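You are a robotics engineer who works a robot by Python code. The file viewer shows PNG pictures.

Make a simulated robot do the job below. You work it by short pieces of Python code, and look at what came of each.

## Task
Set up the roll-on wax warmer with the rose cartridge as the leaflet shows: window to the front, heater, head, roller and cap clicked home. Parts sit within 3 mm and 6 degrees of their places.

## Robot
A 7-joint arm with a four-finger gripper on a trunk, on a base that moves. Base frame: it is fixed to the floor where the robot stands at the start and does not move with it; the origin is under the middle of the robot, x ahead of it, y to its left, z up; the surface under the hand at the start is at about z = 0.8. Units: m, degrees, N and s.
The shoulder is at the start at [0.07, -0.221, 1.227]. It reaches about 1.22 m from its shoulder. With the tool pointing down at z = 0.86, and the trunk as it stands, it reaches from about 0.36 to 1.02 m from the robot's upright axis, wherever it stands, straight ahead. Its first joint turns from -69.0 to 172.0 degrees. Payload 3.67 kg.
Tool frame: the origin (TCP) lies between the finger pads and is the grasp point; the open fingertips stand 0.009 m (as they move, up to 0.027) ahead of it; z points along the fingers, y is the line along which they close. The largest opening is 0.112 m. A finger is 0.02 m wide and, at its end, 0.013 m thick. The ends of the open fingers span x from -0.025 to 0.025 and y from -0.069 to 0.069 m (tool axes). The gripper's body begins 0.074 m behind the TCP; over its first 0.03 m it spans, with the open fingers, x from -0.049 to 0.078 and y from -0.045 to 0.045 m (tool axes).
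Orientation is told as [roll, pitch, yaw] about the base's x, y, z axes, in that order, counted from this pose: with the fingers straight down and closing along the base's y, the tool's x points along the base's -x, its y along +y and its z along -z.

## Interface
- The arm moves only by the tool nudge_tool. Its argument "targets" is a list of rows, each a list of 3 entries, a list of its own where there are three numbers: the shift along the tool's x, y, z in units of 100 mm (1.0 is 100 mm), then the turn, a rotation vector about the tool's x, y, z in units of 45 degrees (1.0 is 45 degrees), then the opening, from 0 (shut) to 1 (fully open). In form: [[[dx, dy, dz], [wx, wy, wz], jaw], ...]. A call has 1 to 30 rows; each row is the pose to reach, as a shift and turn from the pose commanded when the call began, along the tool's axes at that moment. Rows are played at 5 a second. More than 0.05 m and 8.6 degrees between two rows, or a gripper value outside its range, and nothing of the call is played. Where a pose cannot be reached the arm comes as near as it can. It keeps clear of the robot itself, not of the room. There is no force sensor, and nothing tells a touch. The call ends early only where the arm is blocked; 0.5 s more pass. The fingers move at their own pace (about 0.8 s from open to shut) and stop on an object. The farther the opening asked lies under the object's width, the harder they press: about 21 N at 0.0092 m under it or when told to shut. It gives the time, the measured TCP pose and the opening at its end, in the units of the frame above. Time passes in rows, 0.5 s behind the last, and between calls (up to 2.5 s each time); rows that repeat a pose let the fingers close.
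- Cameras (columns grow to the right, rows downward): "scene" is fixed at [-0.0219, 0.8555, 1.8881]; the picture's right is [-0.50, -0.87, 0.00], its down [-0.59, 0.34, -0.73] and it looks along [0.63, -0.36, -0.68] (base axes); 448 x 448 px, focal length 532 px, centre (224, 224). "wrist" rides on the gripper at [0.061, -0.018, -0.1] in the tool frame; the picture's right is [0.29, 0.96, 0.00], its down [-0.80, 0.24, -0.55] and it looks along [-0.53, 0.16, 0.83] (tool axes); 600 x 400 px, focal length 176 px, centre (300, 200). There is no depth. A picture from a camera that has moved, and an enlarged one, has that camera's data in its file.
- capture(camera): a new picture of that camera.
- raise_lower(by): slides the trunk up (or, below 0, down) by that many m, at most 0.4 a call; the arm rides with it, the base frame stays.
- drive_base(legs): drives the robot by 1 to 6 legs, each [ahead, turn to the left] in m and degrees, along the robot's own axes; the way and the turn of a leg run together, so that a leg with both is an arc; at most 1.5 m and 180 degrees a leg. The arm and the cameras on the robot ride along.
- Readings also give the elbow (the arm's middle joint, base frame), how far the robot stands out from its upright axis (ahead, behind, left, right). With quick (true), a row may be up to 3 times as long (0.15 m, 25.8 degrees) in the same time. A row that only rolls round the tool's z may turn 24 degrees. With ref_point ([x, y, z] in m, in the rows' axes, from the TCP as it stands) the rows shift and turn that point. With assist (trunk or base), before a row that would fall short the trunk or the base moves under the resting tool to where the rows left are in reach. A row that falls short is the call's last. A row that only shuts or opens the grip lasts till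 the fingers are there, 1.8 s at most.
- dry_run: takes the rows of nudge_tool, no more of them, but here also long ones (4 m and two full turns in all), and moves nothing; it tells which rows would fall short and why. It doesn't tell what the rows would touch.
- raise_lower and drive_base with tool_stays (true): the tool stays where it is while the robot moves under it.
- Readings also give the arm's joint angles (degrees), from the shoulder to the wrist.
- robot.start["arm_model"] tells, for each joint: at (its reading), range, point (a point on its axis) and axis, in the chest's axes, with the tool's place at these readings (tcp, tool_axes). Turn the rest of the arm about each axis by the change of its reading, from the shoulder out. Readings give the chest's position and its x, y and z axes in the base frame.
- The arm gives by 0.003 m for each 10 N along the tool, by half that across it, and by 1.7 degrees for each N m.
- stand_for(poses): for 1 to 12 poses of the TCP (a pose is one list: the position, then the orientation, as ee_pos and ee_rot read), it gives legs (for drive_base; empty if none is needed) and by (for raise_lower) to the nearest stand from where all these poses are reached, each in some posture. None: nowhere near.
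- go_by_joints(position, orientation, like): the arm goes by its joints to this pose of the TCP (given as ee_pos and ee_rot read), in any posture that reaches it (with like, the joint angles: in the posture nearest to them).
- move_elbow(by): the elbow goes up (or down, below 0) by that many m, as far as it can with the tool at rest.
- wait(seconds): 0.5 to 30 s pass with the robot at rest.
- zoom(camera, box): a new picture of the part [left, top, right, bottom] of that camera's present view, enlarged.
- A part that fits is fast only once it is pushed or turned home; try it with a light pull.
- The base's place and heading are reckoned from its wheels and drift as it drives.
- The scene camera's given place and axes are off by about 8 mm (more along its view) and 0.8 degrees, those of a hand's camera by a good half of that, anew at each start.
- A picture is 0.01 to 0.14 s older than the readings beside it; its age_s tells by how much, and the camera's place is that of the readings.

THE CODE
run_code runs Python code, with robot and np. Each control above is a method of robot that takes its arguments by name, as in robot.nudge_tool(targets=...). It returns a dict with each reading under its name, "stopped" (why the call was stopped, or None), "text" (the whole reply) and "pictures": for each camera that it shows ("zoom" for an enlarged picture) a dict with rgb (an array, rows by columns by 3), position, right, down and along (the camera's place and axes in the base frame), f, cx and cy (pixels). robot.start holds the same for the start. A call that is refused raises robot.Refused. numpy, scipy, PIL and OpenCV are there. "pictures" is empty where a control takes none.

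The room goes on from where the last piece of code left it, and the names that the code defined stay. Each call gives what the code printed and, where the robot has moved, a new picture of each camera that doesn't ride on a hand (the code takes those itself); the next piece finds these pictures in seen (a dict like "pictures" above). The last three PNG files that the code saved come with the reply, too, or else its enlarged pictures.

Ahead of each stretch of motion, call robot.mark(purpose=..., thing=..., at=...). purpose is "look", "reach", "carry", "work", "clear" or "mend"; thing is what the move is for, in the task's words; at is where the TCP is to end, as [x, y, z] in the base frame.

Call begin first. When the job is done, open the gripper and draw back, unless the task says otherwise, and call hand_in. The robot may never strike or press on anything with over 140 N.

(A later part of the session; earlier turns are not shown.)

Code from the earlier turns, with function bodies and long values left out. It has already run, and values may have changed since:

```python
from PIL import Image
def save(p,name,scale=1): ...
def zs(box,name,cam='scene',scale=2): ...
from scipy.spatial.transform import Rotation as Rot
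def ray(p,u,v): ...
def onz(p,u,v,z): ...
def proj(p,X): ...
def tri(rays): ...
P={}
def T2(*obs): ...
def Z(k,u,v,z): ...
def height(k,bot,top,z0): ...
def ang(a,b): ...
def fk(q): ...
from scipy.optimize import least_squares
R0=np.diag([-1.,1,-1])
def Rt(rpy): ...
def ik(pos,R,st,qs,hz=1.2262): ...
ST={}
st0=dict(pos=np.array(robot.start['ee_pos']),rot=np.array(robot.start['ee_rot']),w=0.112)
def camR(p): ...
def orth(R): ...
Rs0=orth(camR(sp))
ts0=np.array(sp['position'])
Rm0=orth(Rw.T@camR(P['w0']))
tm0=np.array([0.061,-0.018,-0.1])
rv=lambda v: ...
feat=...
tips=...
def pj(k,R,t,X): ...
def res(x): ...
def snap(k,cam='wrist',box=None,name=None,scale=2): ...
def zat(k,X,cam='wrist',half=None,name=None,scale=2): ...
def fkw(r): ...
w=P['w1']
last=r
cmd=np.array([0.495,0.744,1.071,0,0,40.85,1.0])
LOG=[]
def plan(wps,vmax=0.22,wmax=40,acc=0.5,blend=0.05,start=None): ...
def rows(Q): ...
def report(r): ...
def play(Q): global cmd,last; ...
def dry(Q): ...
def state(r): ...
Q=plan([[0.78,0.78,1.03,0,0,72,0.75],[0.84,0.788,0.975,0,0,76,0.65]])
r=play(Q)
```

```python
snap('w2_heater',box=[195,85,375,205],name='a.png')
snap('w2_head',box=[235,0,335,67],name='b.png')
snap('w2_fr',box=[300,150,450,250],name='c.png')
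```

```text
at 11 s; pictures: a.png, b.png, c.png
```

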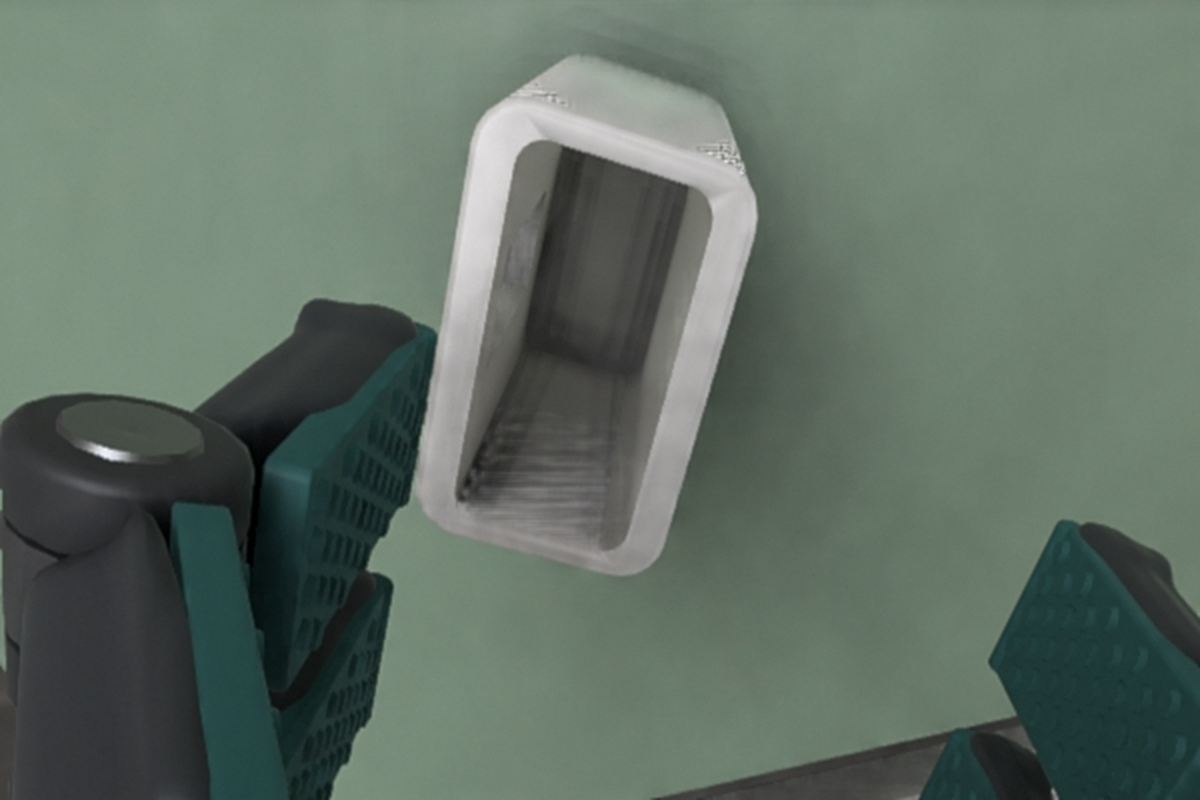

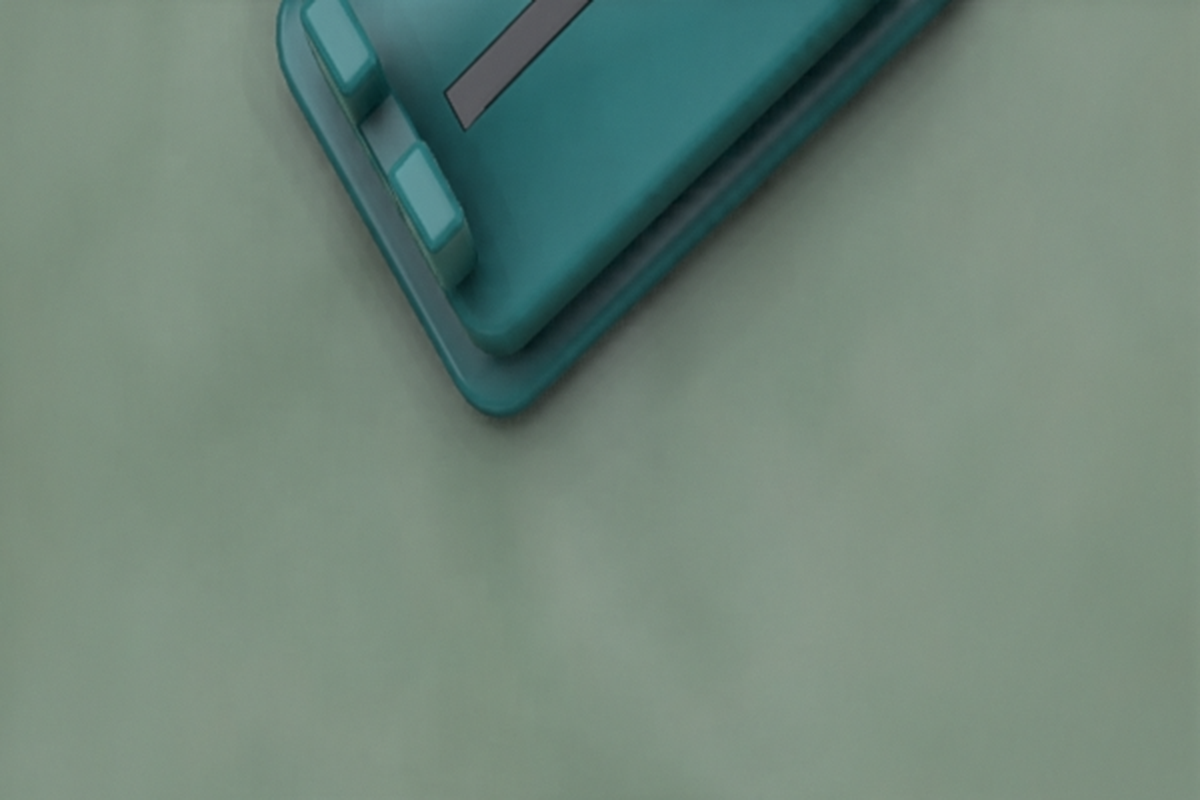

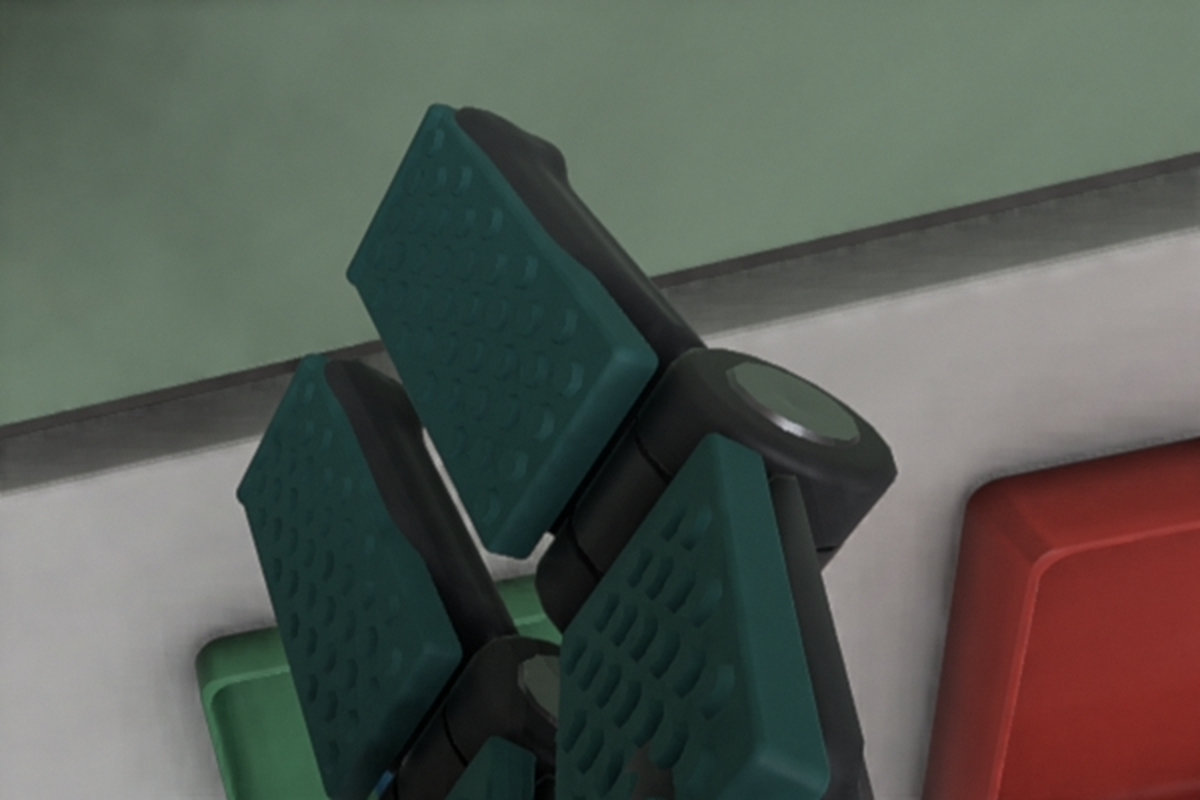

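```python
from scipy.ndimage import map_coordinates,gaussian_filter
from PIL import ImageDraw
def edge(k,a,b,sr=3.0,n=9):
    """refine a straight edge given in 2x pixel coords; returns two points (1x coords)"""
    p=P[k]
    if 'sm' not in p: p['sm']=gaussian_filter(p['rgb'].astype(float),(0.7,0.7,0))
    a=np.array(a)/2.;b=np.array(b)/2.;L=np.linalg.norm(b-a);t=(b-a)/L;nn=np.array([-t[1],t[0]])
    if sr==0: return np.array([a,b])
    s=np.arange(-sr-1,sr+1.01,.25);T=np.linspace(0,L,n);off=[]
    for ti in T:
        tt=ti+np.linspace(-1,1,5)*min(L/n/2,4)
        G=a+tt[:,None,None]*t+s[None,:,None]*nn
        I=np.stack([map_coordinates(p['sm'][...,c],[G[...,1]-.5,G[...,0]-.5],order=1,mode='nearest').mean(0) for c in range(3)],-1)
        g=np.linalg.norm(I[8:]-I[:-8],axis=1);ss=s[4:-4];i=np.argmax(g);m=(np.abs(ss-ss[i])<=1.0);w=np.clip(g[m]-.6*g[i],0,None);off.append((ss[m]*w).sum()/w.sum())
    off=np.array(off);f=least_squares(lambda c:c[0]+c[1]*T/L-off,[np.median(off),0],loss='soft_l1',f_scale=.3).x
    return np.array([a+f[0]*nn,b+(f[0]+f[1])*nn])
PR={};VAL={};OBS=[];FREE=set()
def par(n,v,s):
    PR[n]=(np.atleast_1d(np.array(v,float)),np.atleast_1d(np.array(s,float))*np.ones(np.size(v)));VAL[n]=PR[n][0].copy()
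def rvm(v):
    th=np.sqrt(v[0]**2+v[1]**2+v[2]**2);K=np.array([[0,-v[2],v[1]],[v[2],0,-v[0]],[-v[1],v[0],0]])
    return np.eye(3)+K if th<1e-9 else np.eye(3)+np.sin(th)/th*K+(1-np.cos(th))/th**2*K@K
def Rz(d): c,s=np.cos(np.radians(d)),np.sin(np.radians(d));return np.array([[c,-s,0],[s,c,0],[0,0,1]])
HP={};PH={}
class Ctx:
    def __init__(s,V): s.V=V;s.used=set()
    def __getitem__(s,n): s.used.add(n);return s.V[n]
def hand(V,h): x=V['H'+h];return rvm(x[3:])@HP[h][0],HP[h][1]+x[:3]
def cam(V,k):
    if k[0]=='s': x=V['scene'];return rvm(x[3:])@Rs0,ts0+x[:3]
    R,t=hand(V,PH[k]);x=V['mount'];return R@rvm(x[3:])@Rm0,t+R@(tm0+x[:3])
def addhand(h,st,keys=(),sp_=[.001]*3,sr_=[.002]*3):
    R=Rt(st['rot']);t=st['pos']
    if 'fk' in st: t=(t*2+st['fk'][0])/3
    HP[h]=(R,t);par('H'+h,np.zeros(6),list(sp_)+list(sr_))
    for k in keys: PH[k]=h
def frame(V,f):
    if f=='W': return np.eye(3),np.zeros(3)
    if f[0]=='H': return hand(V,f[1:])
    return FR[f](V)
FR={}
def ontable(name,x,y,yaw):
    par(name,[x,y,yaw],[.03,.03,10]);FR[name]=lambda V:(Rz(V[name][2]),np.array([V[name][0],V[name][1],V['zt'][0]]))
def rays(V,k,f,uv):
    R,t=cam(V,k);Rf,tf=frame(V,f);p=P[k];uv=np.asarray(uv,float)
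    d=np.stack([(uv[:,0]-p['cx'])/p['f'],(uv[:,1]-p['cy'])/p['f'],np.ones(len(uv))],1)@(Rf.T@R).T
    return Rf.T@(t-tf),d
def sdf(q,a,b,r):
    d=np.abs(q[:,:2])-[a/2-r,b/2-r];return np.linalg.norm(np.maximum(d,0),axis=1)+np.minimum(d.max(1),0)-r
def ev(V,g): return g(V) if callable(g) else g
def o_pt(k,u,v,f,X,sig=1.):
    def fn(V):
        Rf,tf=frame(V,f);return (pj(k,*cam(V,k),Rf@np.array(ev(V,X))+tf)-[u/2,v/2])/sig
    OBS.append(dict(k=k,f=f,fn=fn,uv=np.array([[u/2,v/2]]),tag='pt'))
def o_rect(k,a,b,f,shape,sig=.7,sr=3.):
    """edge lies on the horizontal rounded rectangle shape(V)=(len,wid,r,z)"""
    uv=edge(k,a,b,sr);U=np.r_[uv,uv+[.5,0],uv+[0,.5]]
    def fn(V):
        o,d=rays(V,k,f,U);A,B,r,z=shape(V);s=sdf(o+d*((z-o[2])/d[:,2])[:,None],A,B,r).reshape(3,-1)
        return s[0]/(2*np.hypot(s[1]-s[0],s[2]-s[0])+1e-9)/sig
    OBS.append(dict(k=k,f=f,fn=fn,uv=uv,tag='rect'))
def o_sil(k,a,b,f,shape,sig=.7,sr=3.):
    """upright silhouette of the prism shape(V)=(len,wid,r,..)"""
    uv=edge(k,a,b,sr);U=np.r_[uv,uv+[.5,0],uv+[0,.5]]
    def fn(V):
        o,d=rays(V,k,f,U);A,B,r=shape(V)[:3];n=np.stack([-d[:,1],d[:,0]],1);n/=np.linalg.norm(n,axis=1)[:,None]
        s=(np.abs(n@o[:2])-(np.abs(n)@[A/2-r,B/2-r]+r)).reshape(3,-1)
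        return s[0]/(2*np.hypot(s[1]-s[0],s[2]-s[0])+1e-9)/sig
    OBS.append(dict(k=k,f=f,fn=fn,uv=uv,tag='sil'))
def o_line(k,a,b,f,line,sig=.7,sr=3.):
    uv=edge(k,a,b,sr)
    def fn(V):
        Rf,tf=frame(V,f);q=pj(k,*cam(V,k),np.array(ev(V,line))@Rf.T+tf);t=q[1]-q[0];t/=np.linalg.norm(t)
        return ((uv-q[0])@[-t[1],t[0]])/sig
    OBS.append(dict(k=k,f=f,fn=fn,uv=uv,tag='line'))
def solve(show=2.5,it=15,only=None):
    global SD,COV,IDX
    for o in OBS:
        if 'dep' not in o: c=Ctx(VAL);o['fn'](c);o['dep']=c.used
    ns=list(PR) if only is None else list(only);IDX={};i=0
    for n in ns: IDX[n]=slice(i,i+len(VAL[n]));i+=len(VAL[n])
    N=i;S=np.concatenate([PR[n][1] for n in ns]);act=[o for o in OBS if o['dep']&set(ns)]
    for _ in range(it):
        Hs=np.eye(N);g=np.concatenate([(VAL[n]-PR[n][0])/PR[n][1] for n in ns])
        for o in act:
            r=o['fn'](VAL);o['r']=r;ii=[];J=[]
            for n in o['dep']:
                if n not in IDX: continue
                for j in range(len(VAL[n])):
                    h=PR[n][1][j]*1e-4;VAL[n][j]+=h;J.append((o['fn'](VAL)-r)/1e-4);VAL[n][j]-=h;ii.append(IDX[n].start+j)
            J=np.array(J).T;w=1/np.sqrt(1+(r/2)**2);Hs[np.ix_(ii,ii)]+=J.T@(J*w[:,None]);g[ii]+=J.T@(w*r)
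        dx=-np.linalg.solve(Hs,g)
        for n in ns: VAL[n]+=dx[IDX[n]]*PR[n][1]
        if np.abs(dx).max()<.003: break
    COV=np.linalg.inv(Hs)*np.outer(S,S);SD={n:np.sqrt(np.diag(COV))[IDX[n]] for n in ns}
    for o in act: o['r']=o['fn'](VAL)
    rr=np.concatenate([o['r'] for o in act]);print('iters',_+1,'rms',np.sqrt((rr**2).mean()).round(2),len(rr))
    for i,o in enumerate(OBS):
        if o in act if False else any(o is a for a in act):
            if np.abs(o['r']).max()>show: print('  res',i,o['k'],o['f'],o['tag'],np.round(o['uv'].ravel()*2),np.round(o['r'],1))
def show(*ns):
    for n in ns: print(n,VAL[n],'+-',SD.get(n))
par('scene',np.zeros(6),[.008]*3+[.012]*3);par('mount',np.zeros(6),[.004]*3+[.007]*3);par('zt',.79,.03)
addhand('0',st0,[k for k in P if k.startswith('w0')],[.015,.015,.001],[.002,.002,.03])
addhand('1',ST['w1'],[k for k in P if k.startswith('w1')])
addhand('2',ST['w2'],[k for k in P if k.startswith('w2')])
# hand features
par('screw',[.02,.035,-.075,-.11,.02],[.01,.02,.02,.02,.01])
scr=lambda sx,up,sy=1:(lambda V:[sx*V['screw'][4 if up else 0],sy*V['screw'][1],V['screw'][3 if up else 2]])
for k,h,L in [('s0_hand','H0',[(301,54),(442,164),(262,236),(398,348)]),('s1_hand','H1',[(208,39),(486,121),(261,218),(528,301)]),('s2_heater','H2',[(143,313),(322,274),(190,438),(363,400)])]:
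    for (u,v),(sx,up) in zip(L,[(-1,1),(1,1),(-1,0),(1,0)]): o_pt(k,u,v,h,scr(sx,up),.6)
par('tip0',[.056,.009],[.0007,.0007]);par('tip2',[.0362,.02],[.001,.01]);par('tipx',[.025,.005],.0005)
tp=lambda n,X:(lambda V:[np.sign(X[0])*V['tipx'][0 if abs(X[0])>.01 else 1],np.sign(X[1])*V[n][0],V[n][1]])
for k,u,v,X in tips: o_pt(k,u,v,'H0',tp('tip0',X),2.)
for k,u,v,X in [('w2_heater',437,331,[.025,-1]),('w2_heater',393,579,[-.005,-1]),('w2_heater',370,720,[-.025,-1]),('w2_fr',432,104,[.025,1]),('w2_fr',346,274,[.005,1]),('w2_fr',305,355,[-.005,1]),('w2_fr',236,494,[-.025,1])]: o_pt(k,u,v,'H2',tp('tip2',X),2.)
# heater
ontable('heater',.84,.785,76);par('hd',[.06,.036,.006,.117],[.005,.005,.002,.01]);par('hi',[.052,.027],.005)
h_top=lambda V:V['hd'];h_bot=lambda V:[*V['hd'][:3],0];h_in=lambda V:[*V['hi'],.004,V['hd'][3]]
for a,b in [((260,265),(485,211)),((220,305),(228,390))]: o_rect('s_heater',a,b,'heater',h_top,1)
for a,b in [((265,287),(485,234)),((280,390),(500,336)),((517,250),(523,310))]: o_rect('s_heater',a,b,'heater',h_in,1)
o_rect('s_heater',(400,762),(615,708),'heater',h_bot,1.5)
o_sil('s_heater',(238,430),(345,740),'heater',h_top);o_sil('s_heater',(545,270),(635,620),'heater',h_top,1)
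for a,b in [((468,155),(440,320)),((752,245),(665,540)),((450,533),(605,573))]: o_rect('w2_heater',a,b,'heater',h_top,1.5)
for a,b in [((512,175),(460,480)),((710,235),(628,530)),((565,146),(685,185))]: o_rect('w2_heater',a,b,'heater',h_in,1)
o_rect('w2_heater',(600,58),(705,93),'heater',h_bot,1.5)
o_sil('w0_left',(365,470),(585,690),'heater',h_top);o_sil('w0_left',(450,420),(750,670),'heater',h_top)
for a,b in [((625,690),(680,662)),((695,662),(750,686)),((630,699),(678,722)),((695,722),(750,697))]: o_rect('w0_left',a,b,'heater',h_in,1,sr=2)
# head
ontable('head',.845,.667,38);par('post',[.0255,.0059,.028],[.002,.002,.005]);par('slit',[.02,.0015,.014],[.005,.002,.005])
po=lambda sx,sy,n='post':(lambda V:V[n]*[sx,sy,1])
for k,u,v,sx,sy in [('s_head',333,341,1,-1),('s_head',305,381,1,1),('s_head',514,452,-1,1),('s_head',541,410,-1,-1),('w0_left',226,488,1,-1),('w0_left',256,481,1,1),('w0_left',268,407,-1,1),('w2_head',338,38,1,-1),('w2_head',427,196,1,1)]: o_pt(k,u,v,'head',po(sx,sy),1.)
for k,u,v,sx,sy in [('s_head',354,406,1,-1),('s_head',348,415,1,1),('w2_head',444,92,1,-1),('w2_head',466,131,1,1)]: o_pt(k,u,v,'head',po(sx,sy,'slit'),1.)
# roller stand
ontable('stand',.727,.187,109);par('spost',[.0255,.0059,.022],[.002,.002,.005]);par('spl',[.036,.014,.004],[.005,.005,.001])
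for n,sx,sy in [('post_mm',-1,1),('post_pm',-1,-1),('post_mp',1,1),('post_pp',1,-1)]:
    for k,u,v in feat[n]: o_pt(k,u,v,'stand',po(sx,sy,'spost'),.8)
for n,sx,sy in [('pl_mm',-1,1),('pl_mp',1,1),('pl_pp',1,-1)]:
    for k,u,v in feat[n]: o_pt(k,u,v,'stand',po(sx,sy,'spl'),1.)
o_pt('s_roller',402,581,'stand',lambda V:V['spl']*[1,1,0],1.5);o_pt('w0_roller',245,328,'stand',lambda V:V['spl']*[-1,1,0],1.5)
# cap
ontable('cap',.715,.59,44);par('cd',[.06,.036,.005,.031],[.005,.005,.002,.005])
c_top=lambda V:V['cd'];c_bot=lambda V:[*V['cd'][:3],0]
for a,b in [((360,334),(575,385)),((322,345),(280,436))]: o_rect('s_cap',a,b,'cap',c_top,1)
for a,b in [((310,549),(535,603)),((570,585),(602,505))]: o_rect('s_cap',a,b,'cap',c_bot,1)
for a,b in [((402,235),(488,570)),((545,627),(700,666))]: o_rect('w1_cap',a,b,'cap',c_top,1)
for a,b in [((805,290),(855,595)),((600,185),(755,229))]: o_rect('w1_cap',a,b,'cap',c_bot,1)
for a,b in [((320,261),(390,240)),((409,140),(403,222))]: o_rect('w0_left',a,b,'cap',c_top,1)
for a,b in [((255,104),(325,81)),((241,122),(241,200))]: o_rect('w0_left',a,b,'cap',c_bot,1)
# base
ontable('base',.725,.375,109);par('tab',[.075,.012,.002],[.01,.005,.001]);par('scw',[.066,.004],[.01,.002])
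o_pt('s_base',193,711,'base',po(1,-1,'tab'),1.);o_pt('s_base',275,766,'base',po(1,1,'tab'),1.)
o_pt('w1_base',813,167,'base',po(1,1,'tab'),1.5);o_pt('w1_base',798,365,'base',po(1,-1,'tab'),1.5)
o_pt('w0_roller',871,614,'base',po(-1,1,'tab'),1.);o_pt('w0_roller',855,705,'base',po(-1,-1,'tab'),1.)
sc=lambda s:(lambda V:[s*V['scw'][0],0,V['scw'][1]])
o_pt('s_base',263,702,'base',sc(1),1.);o_pt('w1_base',680,190,'base',sc(1),1.5);o_pt('w0_roller',912,665,'base',sc(-1),1.)
import time;t0=time.time();solve();print(time.time()-t0);show(*PR)
```

```text
iters 13 rms 0.71 204
  res 47 w0_left heater sil [452. 417. 753. 666.] [-7.3  0.9]
3.166719436645508
scene [ 0.0284 -0.003   0.0081 -0.0096 -0.0058 -0.0266] +- [0.0027 0.0022 0.0038 0.0015 0.0019 0.0023]
mount [ 0.0009 -0.0023 -0.0055 -0.0121 -0.0002 -0.0047] +- [0.0005 0.0004 0.001  0.0018 0.002  0.0019]
zt [0.7983] +- [0.0016]
H0 [ 0.0042 -0.0194  0.0004  0.0007 -0.0013 -0.0237] +- [0.0019 0.0028 0.0008 0.0016 0.0016 0.0022]
H1 [-0.0003  0.0003 -0.0003  0.0002  0.0023  0.0003] +- [0.0009 0.0008 0.0008 0.0015 0.0015 0.0017]
H2 [-0.0002 -0.0001 -0.0003 -0.0007 -0.0016  0.0008] +- [0.0009 0.0008 0.0007 0.0015 0.0016 0.0018]
screw [ 0.019   0.0414 -0.0868 -0.129   0.0191] +- [0.0001 0.0009 0.0011 0.0012 0.0001]
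tip0 [0.0562 0.0093] +- [0.0004 0.0007]
tip2 [0.0363 0.0227] +- [0.0003 0.0009]
tipx [0.025 0.005] +- [0.0002 0.0002]
heater [ 0.8581  0.7648 76.7632] +- [0.001  0.0009 0.2736]
hd [0.0595 0.0376 0.0055 0.115 ] +- [0.0004 0.0004 0.0013 0.0007]
hi [0.0525 0.0264] +- [0.0005 0.0003]
head [ 0.8594  0.6441 37.8732] +- [0.0011 0.001  0.416 ]
post [0.025  0.0058 0.0248] +- [0.0002 0.0001 0.0006]
slit [0.0189 0.0015 0.012 ] +- [0.0002 0.0001 0.0007]
stand [  0.7313   0.1678 107.9836] +- [0.0016 0.0023 0.2466]
spost [0.025  0.0059 0.0215] +- [0.0002 0.0001 0.0006]
spl [0.0348 0.0137 0.0036] +- [0.0002 0.0002 0.0005]
cap [ 0.7316  0.5699 42.4128] +- [0.001  0.0011 0.3097]
cd [0.0595 0.033  0.0051 0.0297] +- [0.0004 0.0006 0.0018 0.0008]
base [  0.742    0.361  108.0539] +- [0.0013 0.0017 0.2205]
tab [0.0817 0.0117 0.0014] +- [0.0006 0.0002 0.0008]
scw [0.0719 0.0043] +- [0.0006 0.0009]
at 11 s; pictures: none, as the robot has not moved
```

```python
del OBS[47]
par('odo',[0,0,0],[.03,.03,3]);PR['H0']=(np.zeros(6),np.array([.001]*3+[.002]*3));VAL['H0']=np.zeros(6)
def hand(V,h):
    x=V['H'+h];R,t=rvm(x[3:])@HP[h][0],HP[h][1]+x[:3]
    if h=='0': o=V['odo'];Ro=Rz(o[2]);return Ro@R,Ro@t+[o[0],o[1],0]
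    return R,t
def cam(V,k):
    if k[0]=='s': x=V['scene'];o=V['odo'];Ro=Rz(o[2]);return Ro@rvm(x[3:])@Rs0,Ro@(ts0+x[:3])+[o[0],o[1],0]
    R,t=hand(V,PH[k]);x=V['mount'];return R@rvm(x[3:])@Rm0,t+R@(tm0+x[:3])
for o in OBS: o.pop('dep',None)
solve();show('odo','scene','mount','zt','H2','heater','hd','base')
def hpose(h): R,t=hand(VAL,h);return np.r_[t,Rot.from_matrix(R@R0).as_euler('xyz',degrees=True)]
off=hpose('2')-cmd[:6];print('hand-cmd',off)
g=np.array([VAL['heater'][0],VAL['heater'][1],VAL['zt'][0]+VAL['hd'][3]-0.008,0,0,VAL['heater'][2]])
off[3:]=0
gc=g-off;print(g,gc)
robot.mark(purpose='reach',thing='heater',at=list(map(float,g[:3])))
Q=plan([[gc[0],gc[1],0.953,0,0,gc[5],.62,.12],[*gc,.55,.10]],blend=.02,acc=.3)
Q=np.r_[Q,[[*gc,.2]]];print(Q)
r=play(Q)
snap('w3',name='a.png')
snap('s3_heater','scene',[25,262,115,352],name='c.png')
```

```text
iters 10 rms 0.48 202
odo [ 0.0015 -0.0011 -1.4728] +- [0.0023 0.0034 0.1663]
scene [ 0.0071 -0.0017  0.0056 -0.0094 -0.0062 -0.002 ] +- [0.0032 0.0041 0.0037 0.0014 0.0019 0.0027]
mount [ 0.001  -0.0022 -0.0054 -0.0115 -0.0011 -0.0045] +- [0.0005 0.0004 0.001  0.0019 0.002  0.0019]
zt [0.7991] +- [0.0015]
H2 [-0.0003 -0.0004 -0.0003 -0.0006 -0.0017  0.0008] +- [0.0009 0.0008 0.0007 0.0015 0.0016 0.0018]
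heater [ 0.858   0.7644 76.7844] +- [0.001  0.0009 0.2786]
hd [0.0593 0.0376 0.005  0.1146] +- [0.0004 0.0004 0.0013 0.0007]
base [  0.7418   0.3619 108.0205] +- [0.0013 0.0016 0.2237]
hand-cmd [ 0.0005 -0.004   0.0005  0.0988  0.212   0.0447]
[ 0.858   0.7644  0.9057  0.      0.     76.7844] [ 0.8576  0.7684  0.9052  0.      0.     76.7844]
[[ 0.8427  0.785   0.9717  0.      0.     76.1188  0.6455]
 [ 0.8506  0.7762  0.9616  0.      0.     76.4721  0.6316]
 [ 0.857   0.769   0.9443  0.      0.     76.7581  0.6072]
 [ 0.8576  0.7684  0.9257  0.      0.     76.7844  0.5801]
 [ 0.8576  0.7684  0.9104  0.      0.     76.7844  0.5576]
 [ 0.8576  0.7684  0.9052  0.      0.     76.7844  0.55  ]
 [ 0.8576  0.7684  0.9052  0.      0.     76.7844  0.2   ]]
cmd [ 0.8576  0.7684  0.9052  0.      0.     76.7844  0.2   ] 
 ee-cmd mm [-1.6 -0.8 -0.9] fk-cmd [-0.  -1.3  1.5] rot [0.0, -0.1, 77.1] w 0.023 q [112.4, 10.8, 29.6, 70.5, -40.4, -53.1, -6.5] chest [0.0825, 0.2599, 1.2271] t 12.9  None
at 13 s; pictures: scene, a.png, c.png
```

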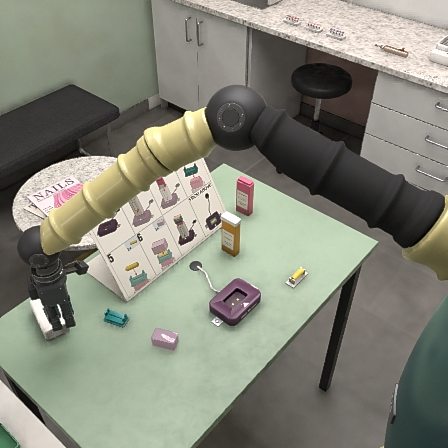

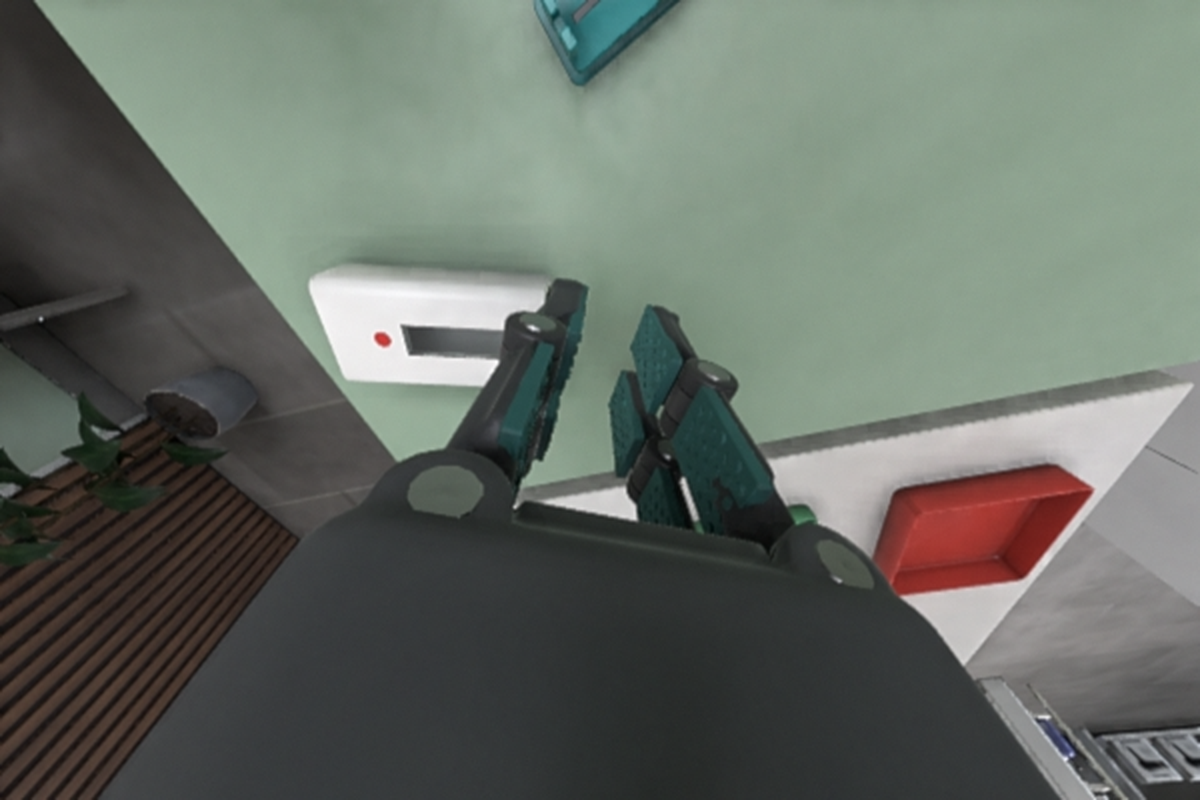

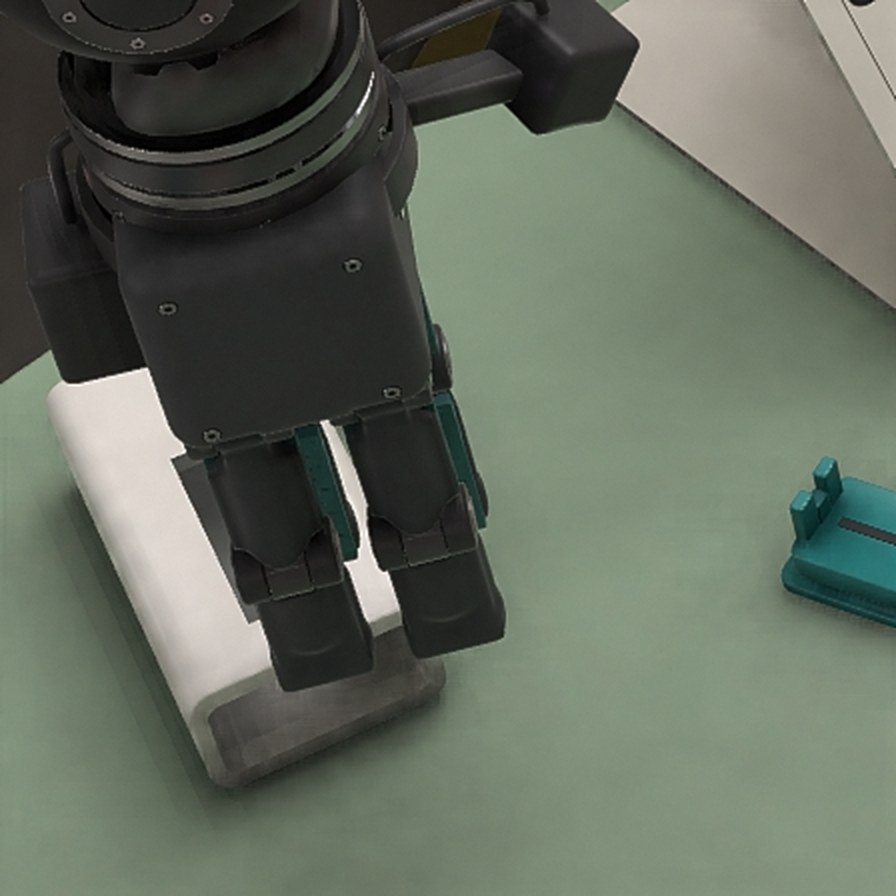

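```python
snap('w3_heater',box=[140,105,320,225],name='a.png')
snap('w3_head',box=[255,0,355,67],name='b.png')
snap('w3_f',box=[260,130,380,210])
snap('s3_wide','scene',[10,250,190,430],name='c.png')
print(np.abs(P['s3_heater']['rgb'].astype(int)-snap('s3b','scene',[25,262,115,352])['rgb']).mean())
```

```text
0.8811915391156463
at 13 s; pictures: a.png, b.png, c.png
```

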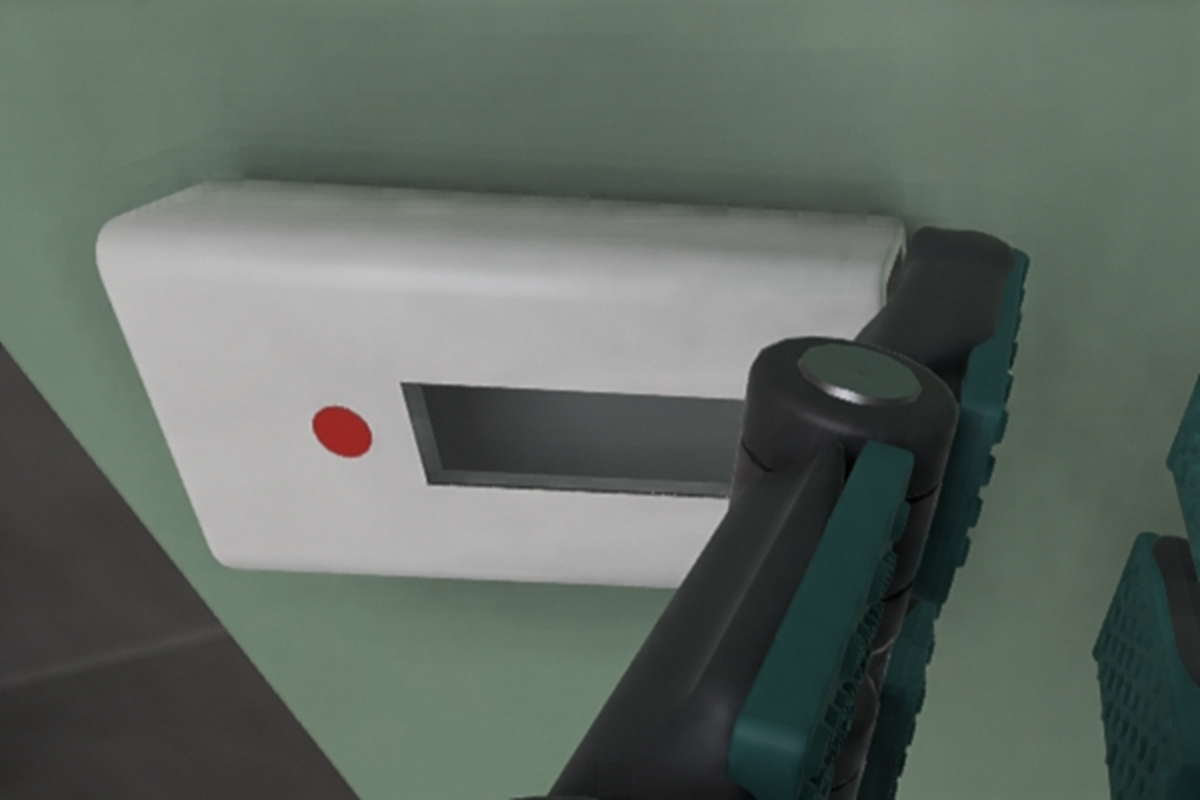

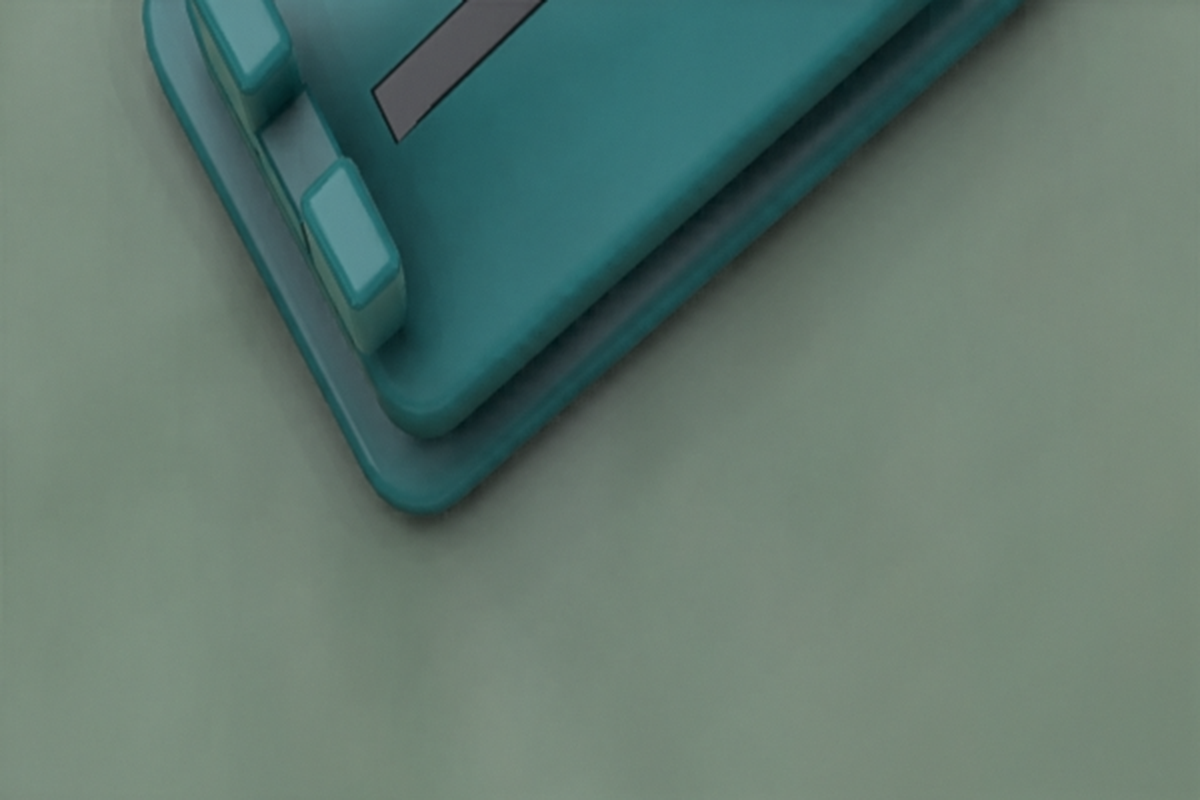

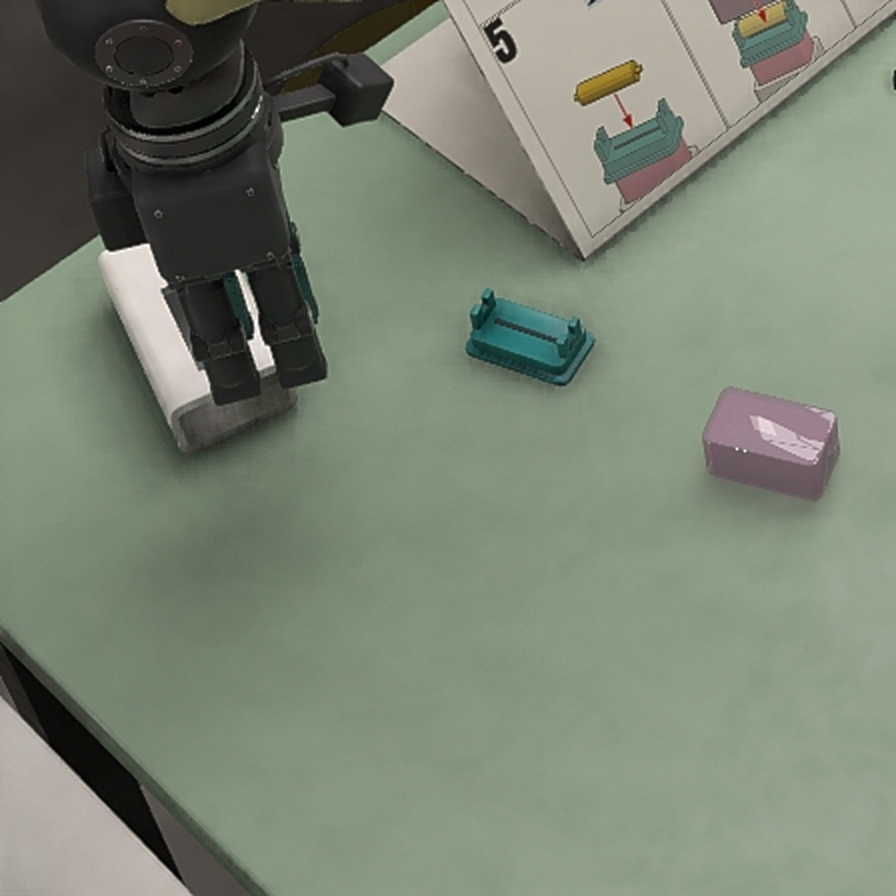

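```python
addhand('3',ST['w3'],[k for k in P if k.startswith('w3')])
def screws(k,h,L,sy=1):
    for q,(sx,up) in zip(L,[(-1,1),(1,1),(-1,0),(1,0)]):
        if q: o_pt(k,*q,h,scr(sx,up,sy),.6)
screws('s3_heater','H3',[(168,308),(352,265),(211,436),(392,393)])
par('lying',[.97,.76,175],[.05,.05,15])
def f_ly(V):
    x,y,a=V['lying'];c,s=np.cos(np.radians(a)),np.sin(np.radians(a))
    return np.array([[s,0,c],[-c,0,s],[0,-1,0]]),np.array([x,y,V['zt'][0]+V['hd'][1]/2])
FR['lying']=f_ly
par('win',[.008,.038,.095,.026],[.003,.01,.02,.01])
wc=lambda sx,j:(lambda V:[sx*V['win'][0],-V['hd'][1]/2,V['win'][j]])
wl=lambda sx:(lambda V:[wc(sx,1)(V),wc(sx,2)(V)])
dot=lambda V:[0,-V['hd'][1]/2,V['win'][3]]
o_sil('w3_heater',(250,181),(850,212),'lying',h_top,1.5);o_sil('w3_heater',(240,568),(660,588),'lying',h_top,1)
o_rect('w3_heater',(105,285),(205,535),'lying',h_bot,1);o_rect('w3_heater',(125,215),(190,187),'lying',h_bot,1)
o_pt('w3_heater',402,382,'lying',wc(-1,1));o_pt('w3_heater',428,485,'lying',wc(1,1));o_pt('w3_heater',342,431,'lying',dot)
o_line('w3_heater',(430,384),(735,399),'lying',wl(-1));o_line('w3_heater',(440,485),(720,496),'lying',wl(1))
o_pt('s3_heater',172,459,'lying',wc(1,1));o_pt('s3_heater',249,622,'lying',wc(1,2))
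o_rect('s3_heater',(255,781),(420,705),'lying',h_top,1.5);o_rect('s3_heater',(225,703),(272,684),'lying',h_in,1.5)
o_rect('s3_heater',(85,381),(140,370),'lying',h_bot,2)
o_pt('w3_head',350,232,'head',po(1,1));o_pt('w3_head',371,90,'head',po(1,-1,'slit'));o_pt('w3_head',398,143,'head',po(1,1,'slit'))
solve();show('mount','zt','H2','H3','heater','hd','hi','lying','win','head','base')
print(hpose('2'),hpose('3'))
Rl,tl=f_ly(VAL);print('top end',tl+Rl[:,2]*VAL['hd'][3])
def ztip(w): return .027-.055+np.sqrt(.055**2-(w/2-.015)**2)
Rh=Rz(76.8)
for q in np.r_[[[.84,.788,.975,0,0,76,.65]],Q]:
    d=Rh.T@(q[:3]+off[:3]-[*VAL['heater'][:2],VAL['zt'][0]+VAL['hd'][3]]);w=q[6]*.112
    print('tips above rim',round(d[2]-ztip(w),4),'gap far',round(-(d[1]-w/2)-.018,4),'near',round(d[1]+w/2-.018,4))
```

```text
iters 9 rms 0.58 244
  res 118 s3_heater lying rect [ 85. 382. 140. 369.] [-2.5 -4.8]
mount [ 0.0012 -0.0023 -0.0058 -0.0115 -0.0008 -0.0048] +- [0.0005 0.0003 0.001  0.0017 0.0019 0.0018]
zt [0.7998] +- [0.0013]
H2 [-0.0005 -0.0004 -0.0004  0.0004 -0.0016  0.0009] +- [0.0007 0.0006 0.0006 0.0012 0.0015 0.0017]
H3 [ 0.0002 -0.      0.0001 -0.0016  0.0008 -0.0004] +- [0.0007 0.0006 0.0006 0.0013 0.0015 0.0017]
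heater [ 0.8578  0.7643 76.7971] +- [0.0007 0.0007 0.2749]
hd [0.0593 0.0376 0.0061 0.1142] +- [0.0004 0.0003 0.0008 0.0005]
hi [0.0525 0.0263] +- [0.0005 0.0002]
lying [  0.9981   0.7878 180.6725] +- [0.0011 0.0009 0.2123]
win [0.0089 0.0396 0.0985 0.0282] +- [0.0001 0.0004 0.0008 0.0004]
head [ 0.8592  0.6441 37.8439] +- [0.0008 0.0008 0.3845]
base [  0.7417   0.3622 108.0267] +- [0.0012 0.0014 0.2138]
[ 0.8403  0.784   0.9754  0.1161  0.1548 76.0534] [ 0.8567  0.7674  0.9052  0.0258  0.     77.0753]
top end [0.8839 0.7864 0.8186]
tips above rim 0.0388 gap far -0.003 near 0.0398
tips above rim 0.0353 gap far -0.0 near 0.0363
tips above rim 0.0249 gap far 0.0089 near 0.0258
tips above rim 0.0071 gap far 0.0154 near 0.0166
tips above rim -0.012 gap far 0.0146 near 0.0143
tips above rim -0.0277 gap far 0.0134 near 0.0131
tips above rim -0.0331 gap far 0.013 near 0.0126
tips above rim -0.0353 gap far -0.0066 near -0.007
at 13 s; pictures: none, as the robot has not moved
```

```python
del OBS[118];solve()
def Rp(v): return rvm(np.radians([v[0],v[1],0]))@Rz(v[2])@R0
def toP(R,near=0):
    z=-R[:,2];ax=np.cross([0,0,1.],z);s=np.linalg.norm(ax);t=ax/(s+1e-12)*np.arctan2(s,z[2])
    M=rvm(-t)@R@R0;y=np.degrees(np.arctan2(M[1,0],M[0,0]));y=near+(y-near+180)%360-180
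    return np.array([np.degrees(t[0]),np.degrees(t[1]),y])
def rows(Q):
    Rc=Rp(cmd[3:6])
    return [[list(map(float,Rc.T@(q[:3]-cmd[:3])/.1)),list(map(float,Rot.from_matrix(Rc.T@Rp(q[3:6])).as_rotvec(degrees=True)/45)),float(np.clip(q[6],0,1))] for q in Q]
def report(r):
    pf,Rf=fkw(r)
    print('cmd',cmd,'\n ee-cmd mm',np.round((r['ee_pos']-cmd[:3])*1e3,1),'fk-cmd',np.round((pf-cmd[:3])*1e3,1),'rot-cmd',np.round(toP(Rt(r['ee_rot']),cmd[5])-cmd[3:6],2),'w',r['width'],'q',r['joint angles'],'chest',r['chest position'],'t',r['t'],'STOP' if r['stopped'] else '',r['stopped'])
def hpose(h,near=None): R,t=hand(VAL,h);return np.r_[t,toP(R,cmd[5] if near is None else near)]
def tiltv(head,a): return np.array([np.sin(np.radians(head)),-np.cos(np.radians(head))])*a   # tool leans to point along heading
Rl,tl=f_ly(VAL);ya=VAL['lying'][2]
gp=tl+Rl[:,2]*0.08;gp[2]=VAL['zt'][0]+.0390
G=np.r_[gp,tiltv(ya-180,45),ya];print(G,Rp(G[3:]))
# leaflet
Rs,ts=cam(VAL,'s0')
def Zc(k,u,v,z):
    o,d=rays(VAL,k,'W',[[u/2,v/2]]);return o+d[0]*(z-o[2])/d[0,2]
A=Zc('s_head',565,268,.8);B=Zc('s3_wide',381,111,.8);n_=np.cross(B-A,[0,0,1]);o,d=rays(VAL,'s0','W',[[81.5,192.3]]);print('leaflet',A,B,o+d[0]*((A-o)@n_)/(d[0]@n_))
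st_=(0.0825,0.26,40.85)
for hz in [1.227,1.35]:
    q=np.array(last['joint angles'])
    for p_,o_ in [(G[:3],G[3:]),([.8,.6,.98],[*tiltv(9,45),100]),([.742,.362,.95],[*tiltv(18,45),18]),([.742,.362,.895],[*tiltv(18,45),18])]:
        q,e,el=ik(p_,Rp(o_),st_,q,hz);print(hz,np.round(q),round(e,3),np.round(el,2))
Qpre=plan([[.865,.78,.925,*(G[3:5]*.4),125,.6],[*(G[:3]+[-.02,0,.055]),*G[3:],.82]],wmax=40)
dry(np.r_[Qpre,[[*G,.82]]])
Qc=plan([[*(G[:3]+[-.02,0,.06]),*G[3:],.4],[.80,.68,.97,*tiltv(5,45),130,.4],[.742,.362,.95,*tiltv(18,45),18,.4],[.742,.362,.895,*tiltv(18,45),18,.4]],start=[*G,.4])
dry(np.r_[Qpre[3::4],[[*G,.82]],Qc[1::2],Qc[-1:]])
```

```text
iters 4 rms 0.46 242
[  0.9185   0.7869   0.8385   0.5085 -44.9971 180.6475] [[ 0.7071  0.0113  0.7071]
 [ 0.008  -0.9999  0.008 ]
 [ 0.7071 -0.     -0.7071]]
leaflet [0.8951 0.5987 0.8   ] [1.0512 0.6514 0.8   ] [0.9893 0.6305 1.1184]
1.227 [ 104.    8.   33.   75. -110.  -56.  -57.] 0.0 [0.7  0.44 1.32]
1.227 [ 127.   23.   30.  118. -122.  -62.   43.] 0.0 [0.71 0.26 1.5 ]
1.227 [  88.   77.   72.  144. -152.  -84.   99.] 0.166 [ 0.72 -0.14  1.21]
1.227 [ 102.   71.   47.  142. -159.  -79.  110.] 0.001 [ 0.74 -0.1   1.24]
1.35 [  93.    5.   31.   65. -114.  -53.  -54.] 0.0 [0.69 0.46 1.34]
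1.35 [ 117.   17.   25.  114. -131.  -59.   55.] 0.0 [0.72 0.34 1.55]
1.35 [ 113.   54.   22.  137. -164.  -73.  132.] 0.331 [0.78 0.02 1.44]
1.35 [ 111.   37.   12.  133. -164.  -70.  152.] 1.211 [0.79 0.17 1.47]
18 every row is in reach
18 every row is in reach
at 13 s; pictures: scene
```

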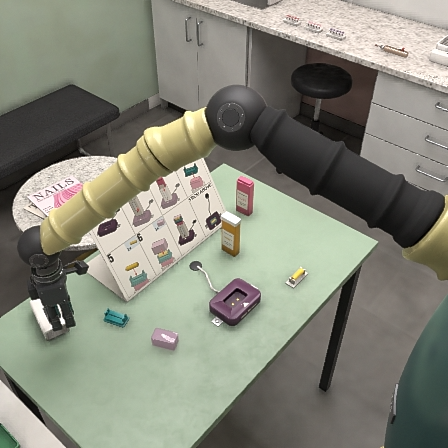

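```python
gp=tl+Rl[:,2]*0.089;gp[2]=VAL['zt'][0]+.0375
G=np.r_[gp,tiltv(ya-180,60),ya]
pre=G[:3]+[-.015,0,.05]
Qpre=plan([[.868,.78,.925,*(G[3:5]*.4),125,.6],[*pre,*G[3:],.85]],wmax=40)
Qc=plan([[*(G[:3]+[-.02,0,.06]),*G[3:],.4],[.80,.68,.97,*tiltv(5,48),130,.4],[.742,.362,.96,*tiltv(18,30),18,.4],[.742,.362,.90,*tiltv(18,30),18,.4]],start=[*G,.4])
d=dry(np.r_[Qpre[3::4],[[*G,.82]],Qc[1::2],Qc[-1:]])
if 'every row' in d['text']:
    robot.mark(purpose='mend',thing='heater',at=list(map(float,G[:3])))
    r=play(Qpre)
    snap('w4',name='a.png')
    zat('s4_heater',[.89,.787,.86],'scene',half=60,name='c.png')
```

```text
19 every row is in reach
cmd [  0.8945   0.7868   0.887    0.678  -59.9962 180.6475   0.85  ] 
 ee-cmd mm [-0.3  0.3 -1.3] fk-cmd [-0.5 -0.8  0.9] rot-cmd [-0.29  0.1  -0.16] w 0.0952 q [112.6, -11.6, 10.0, 81.4, -105.2, -50.8, -36.5] chest [0.0819, 0.2592, 1.2289] t 17.0  None
at 17 s; pictures: scene, a.png, c.png
```

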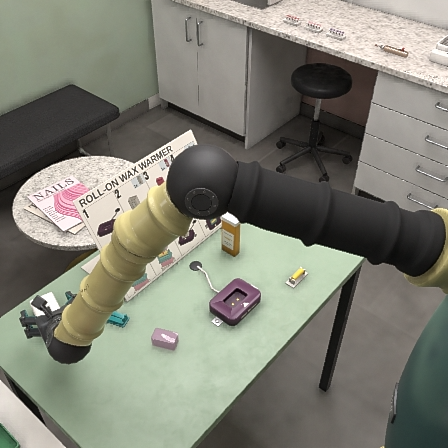

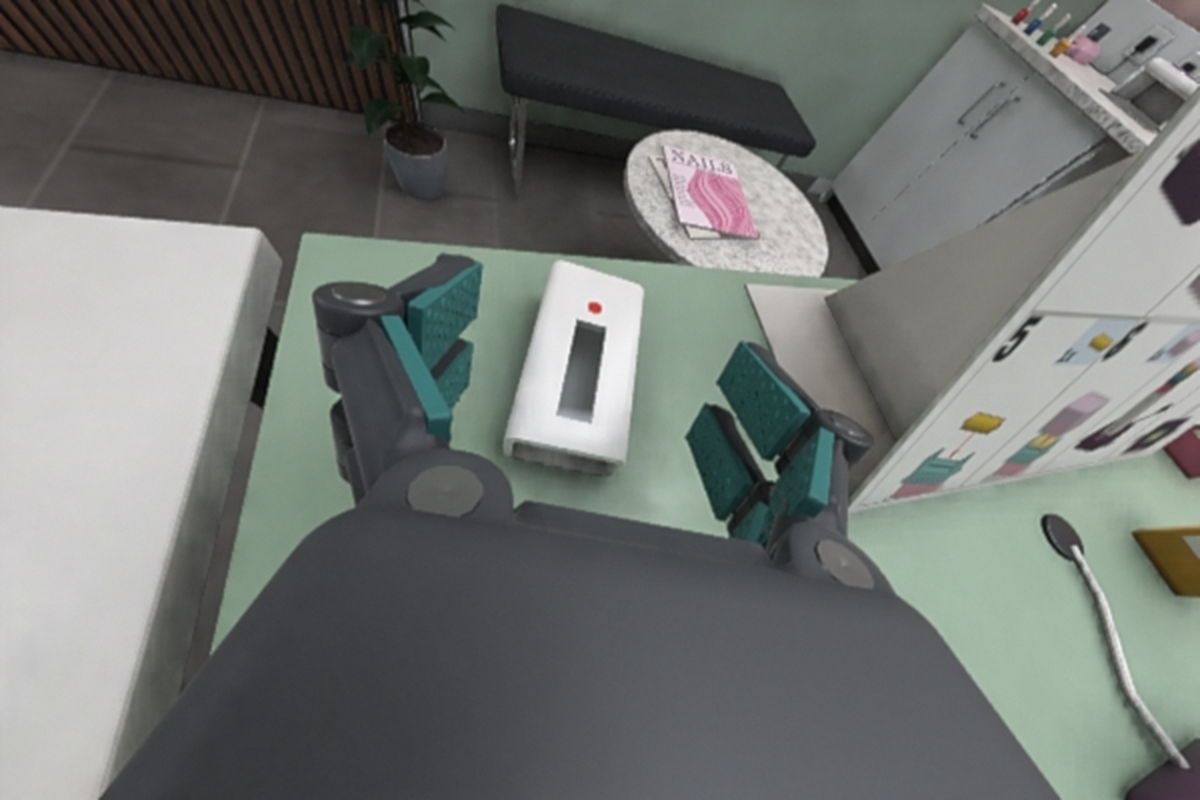

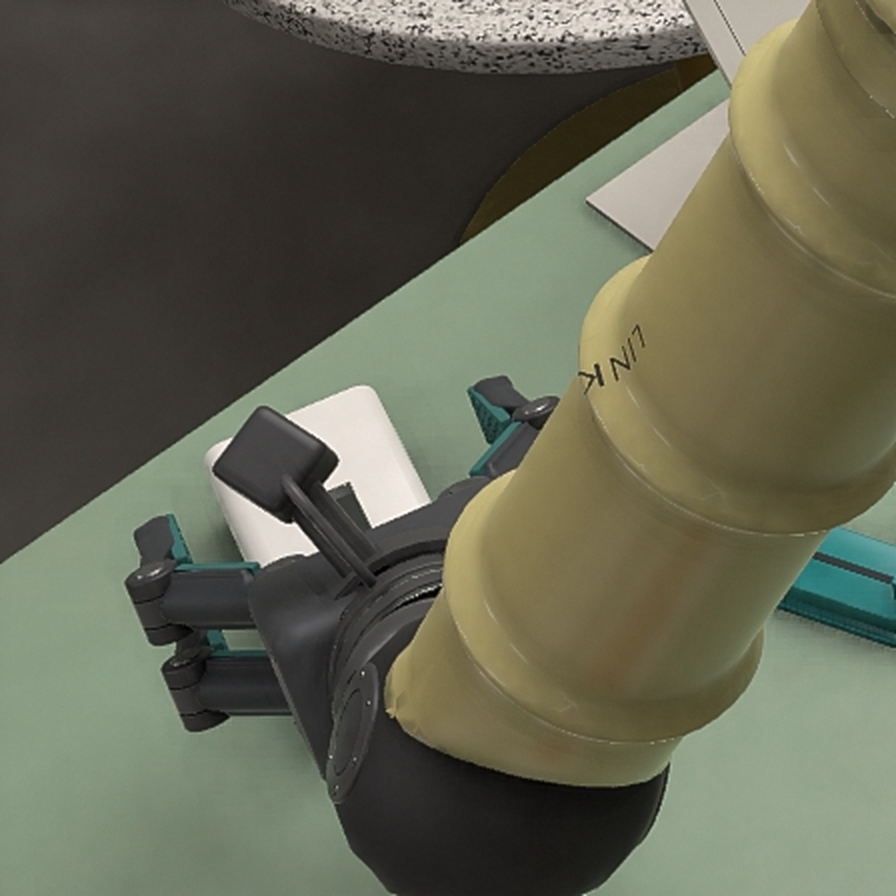

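```python
def rr(a,b,r,z,n=6):
    pts=[]
    for (sx,sy),a0 in zip([(1,1),(-1,1),(-1,-1),(1,-1)],[0,90,180,270]):
        for t in np.radians(np.linspace(a0,a0+90,n)): pts.append([sx*(a/2-r)+r*np.cos(t),sy*(b/2-r)+r*np.sin(t),z])
    return np.array(pts+pts[:1])
def overlay(k,items,name,scale=2):
    im=Image.fromarray(P[k]['rgb']);im=im.resize((im.width*scale,im.height*scale),Image.LANCZOS);D=ImageDraw.Draw(im)
    for it in items:
        f,X=it[:2];col=it[2] if len(it)>2 else (0,0,255)
        Rf,tf=frame(VAL,f) if isinstance(f,str) else f
        q=pj(k,*cam(VAL,k),np.atleast_2d(X)@Rf.T+tf)*scale-.5
        if len(q)==1: D.ellipse([*(q[0]-2),*(q[0]+2)],outline=col)
        else: D.line([tuple(x) for x in q],fill=col,width=1)
    im.save(name)
snap('w4_heater',box=[185,120,375,247],name='a.png')
snap('w4_leaf',box=[355,130,555,290],name='b.png')
addhand('4',ST['w4'],[k for k in P if k.startswith('w4')])
def heater_items(f): return [(f,rr(*h_top(VAL))),(f,rr(*h_bot(VAL))),(f,[wc(1,1)(VAL),wc(1,2)(VAL),wc(-1,2)(VAL),wc(-1,1)(VAL),wc(1,1)(VAL)]),(f,dot(VAL))]
overlay('w4_heater',heater_items('lying'),'c.png')
```

```text
at 17 s; pictures: a.png, b.png, c.png
```

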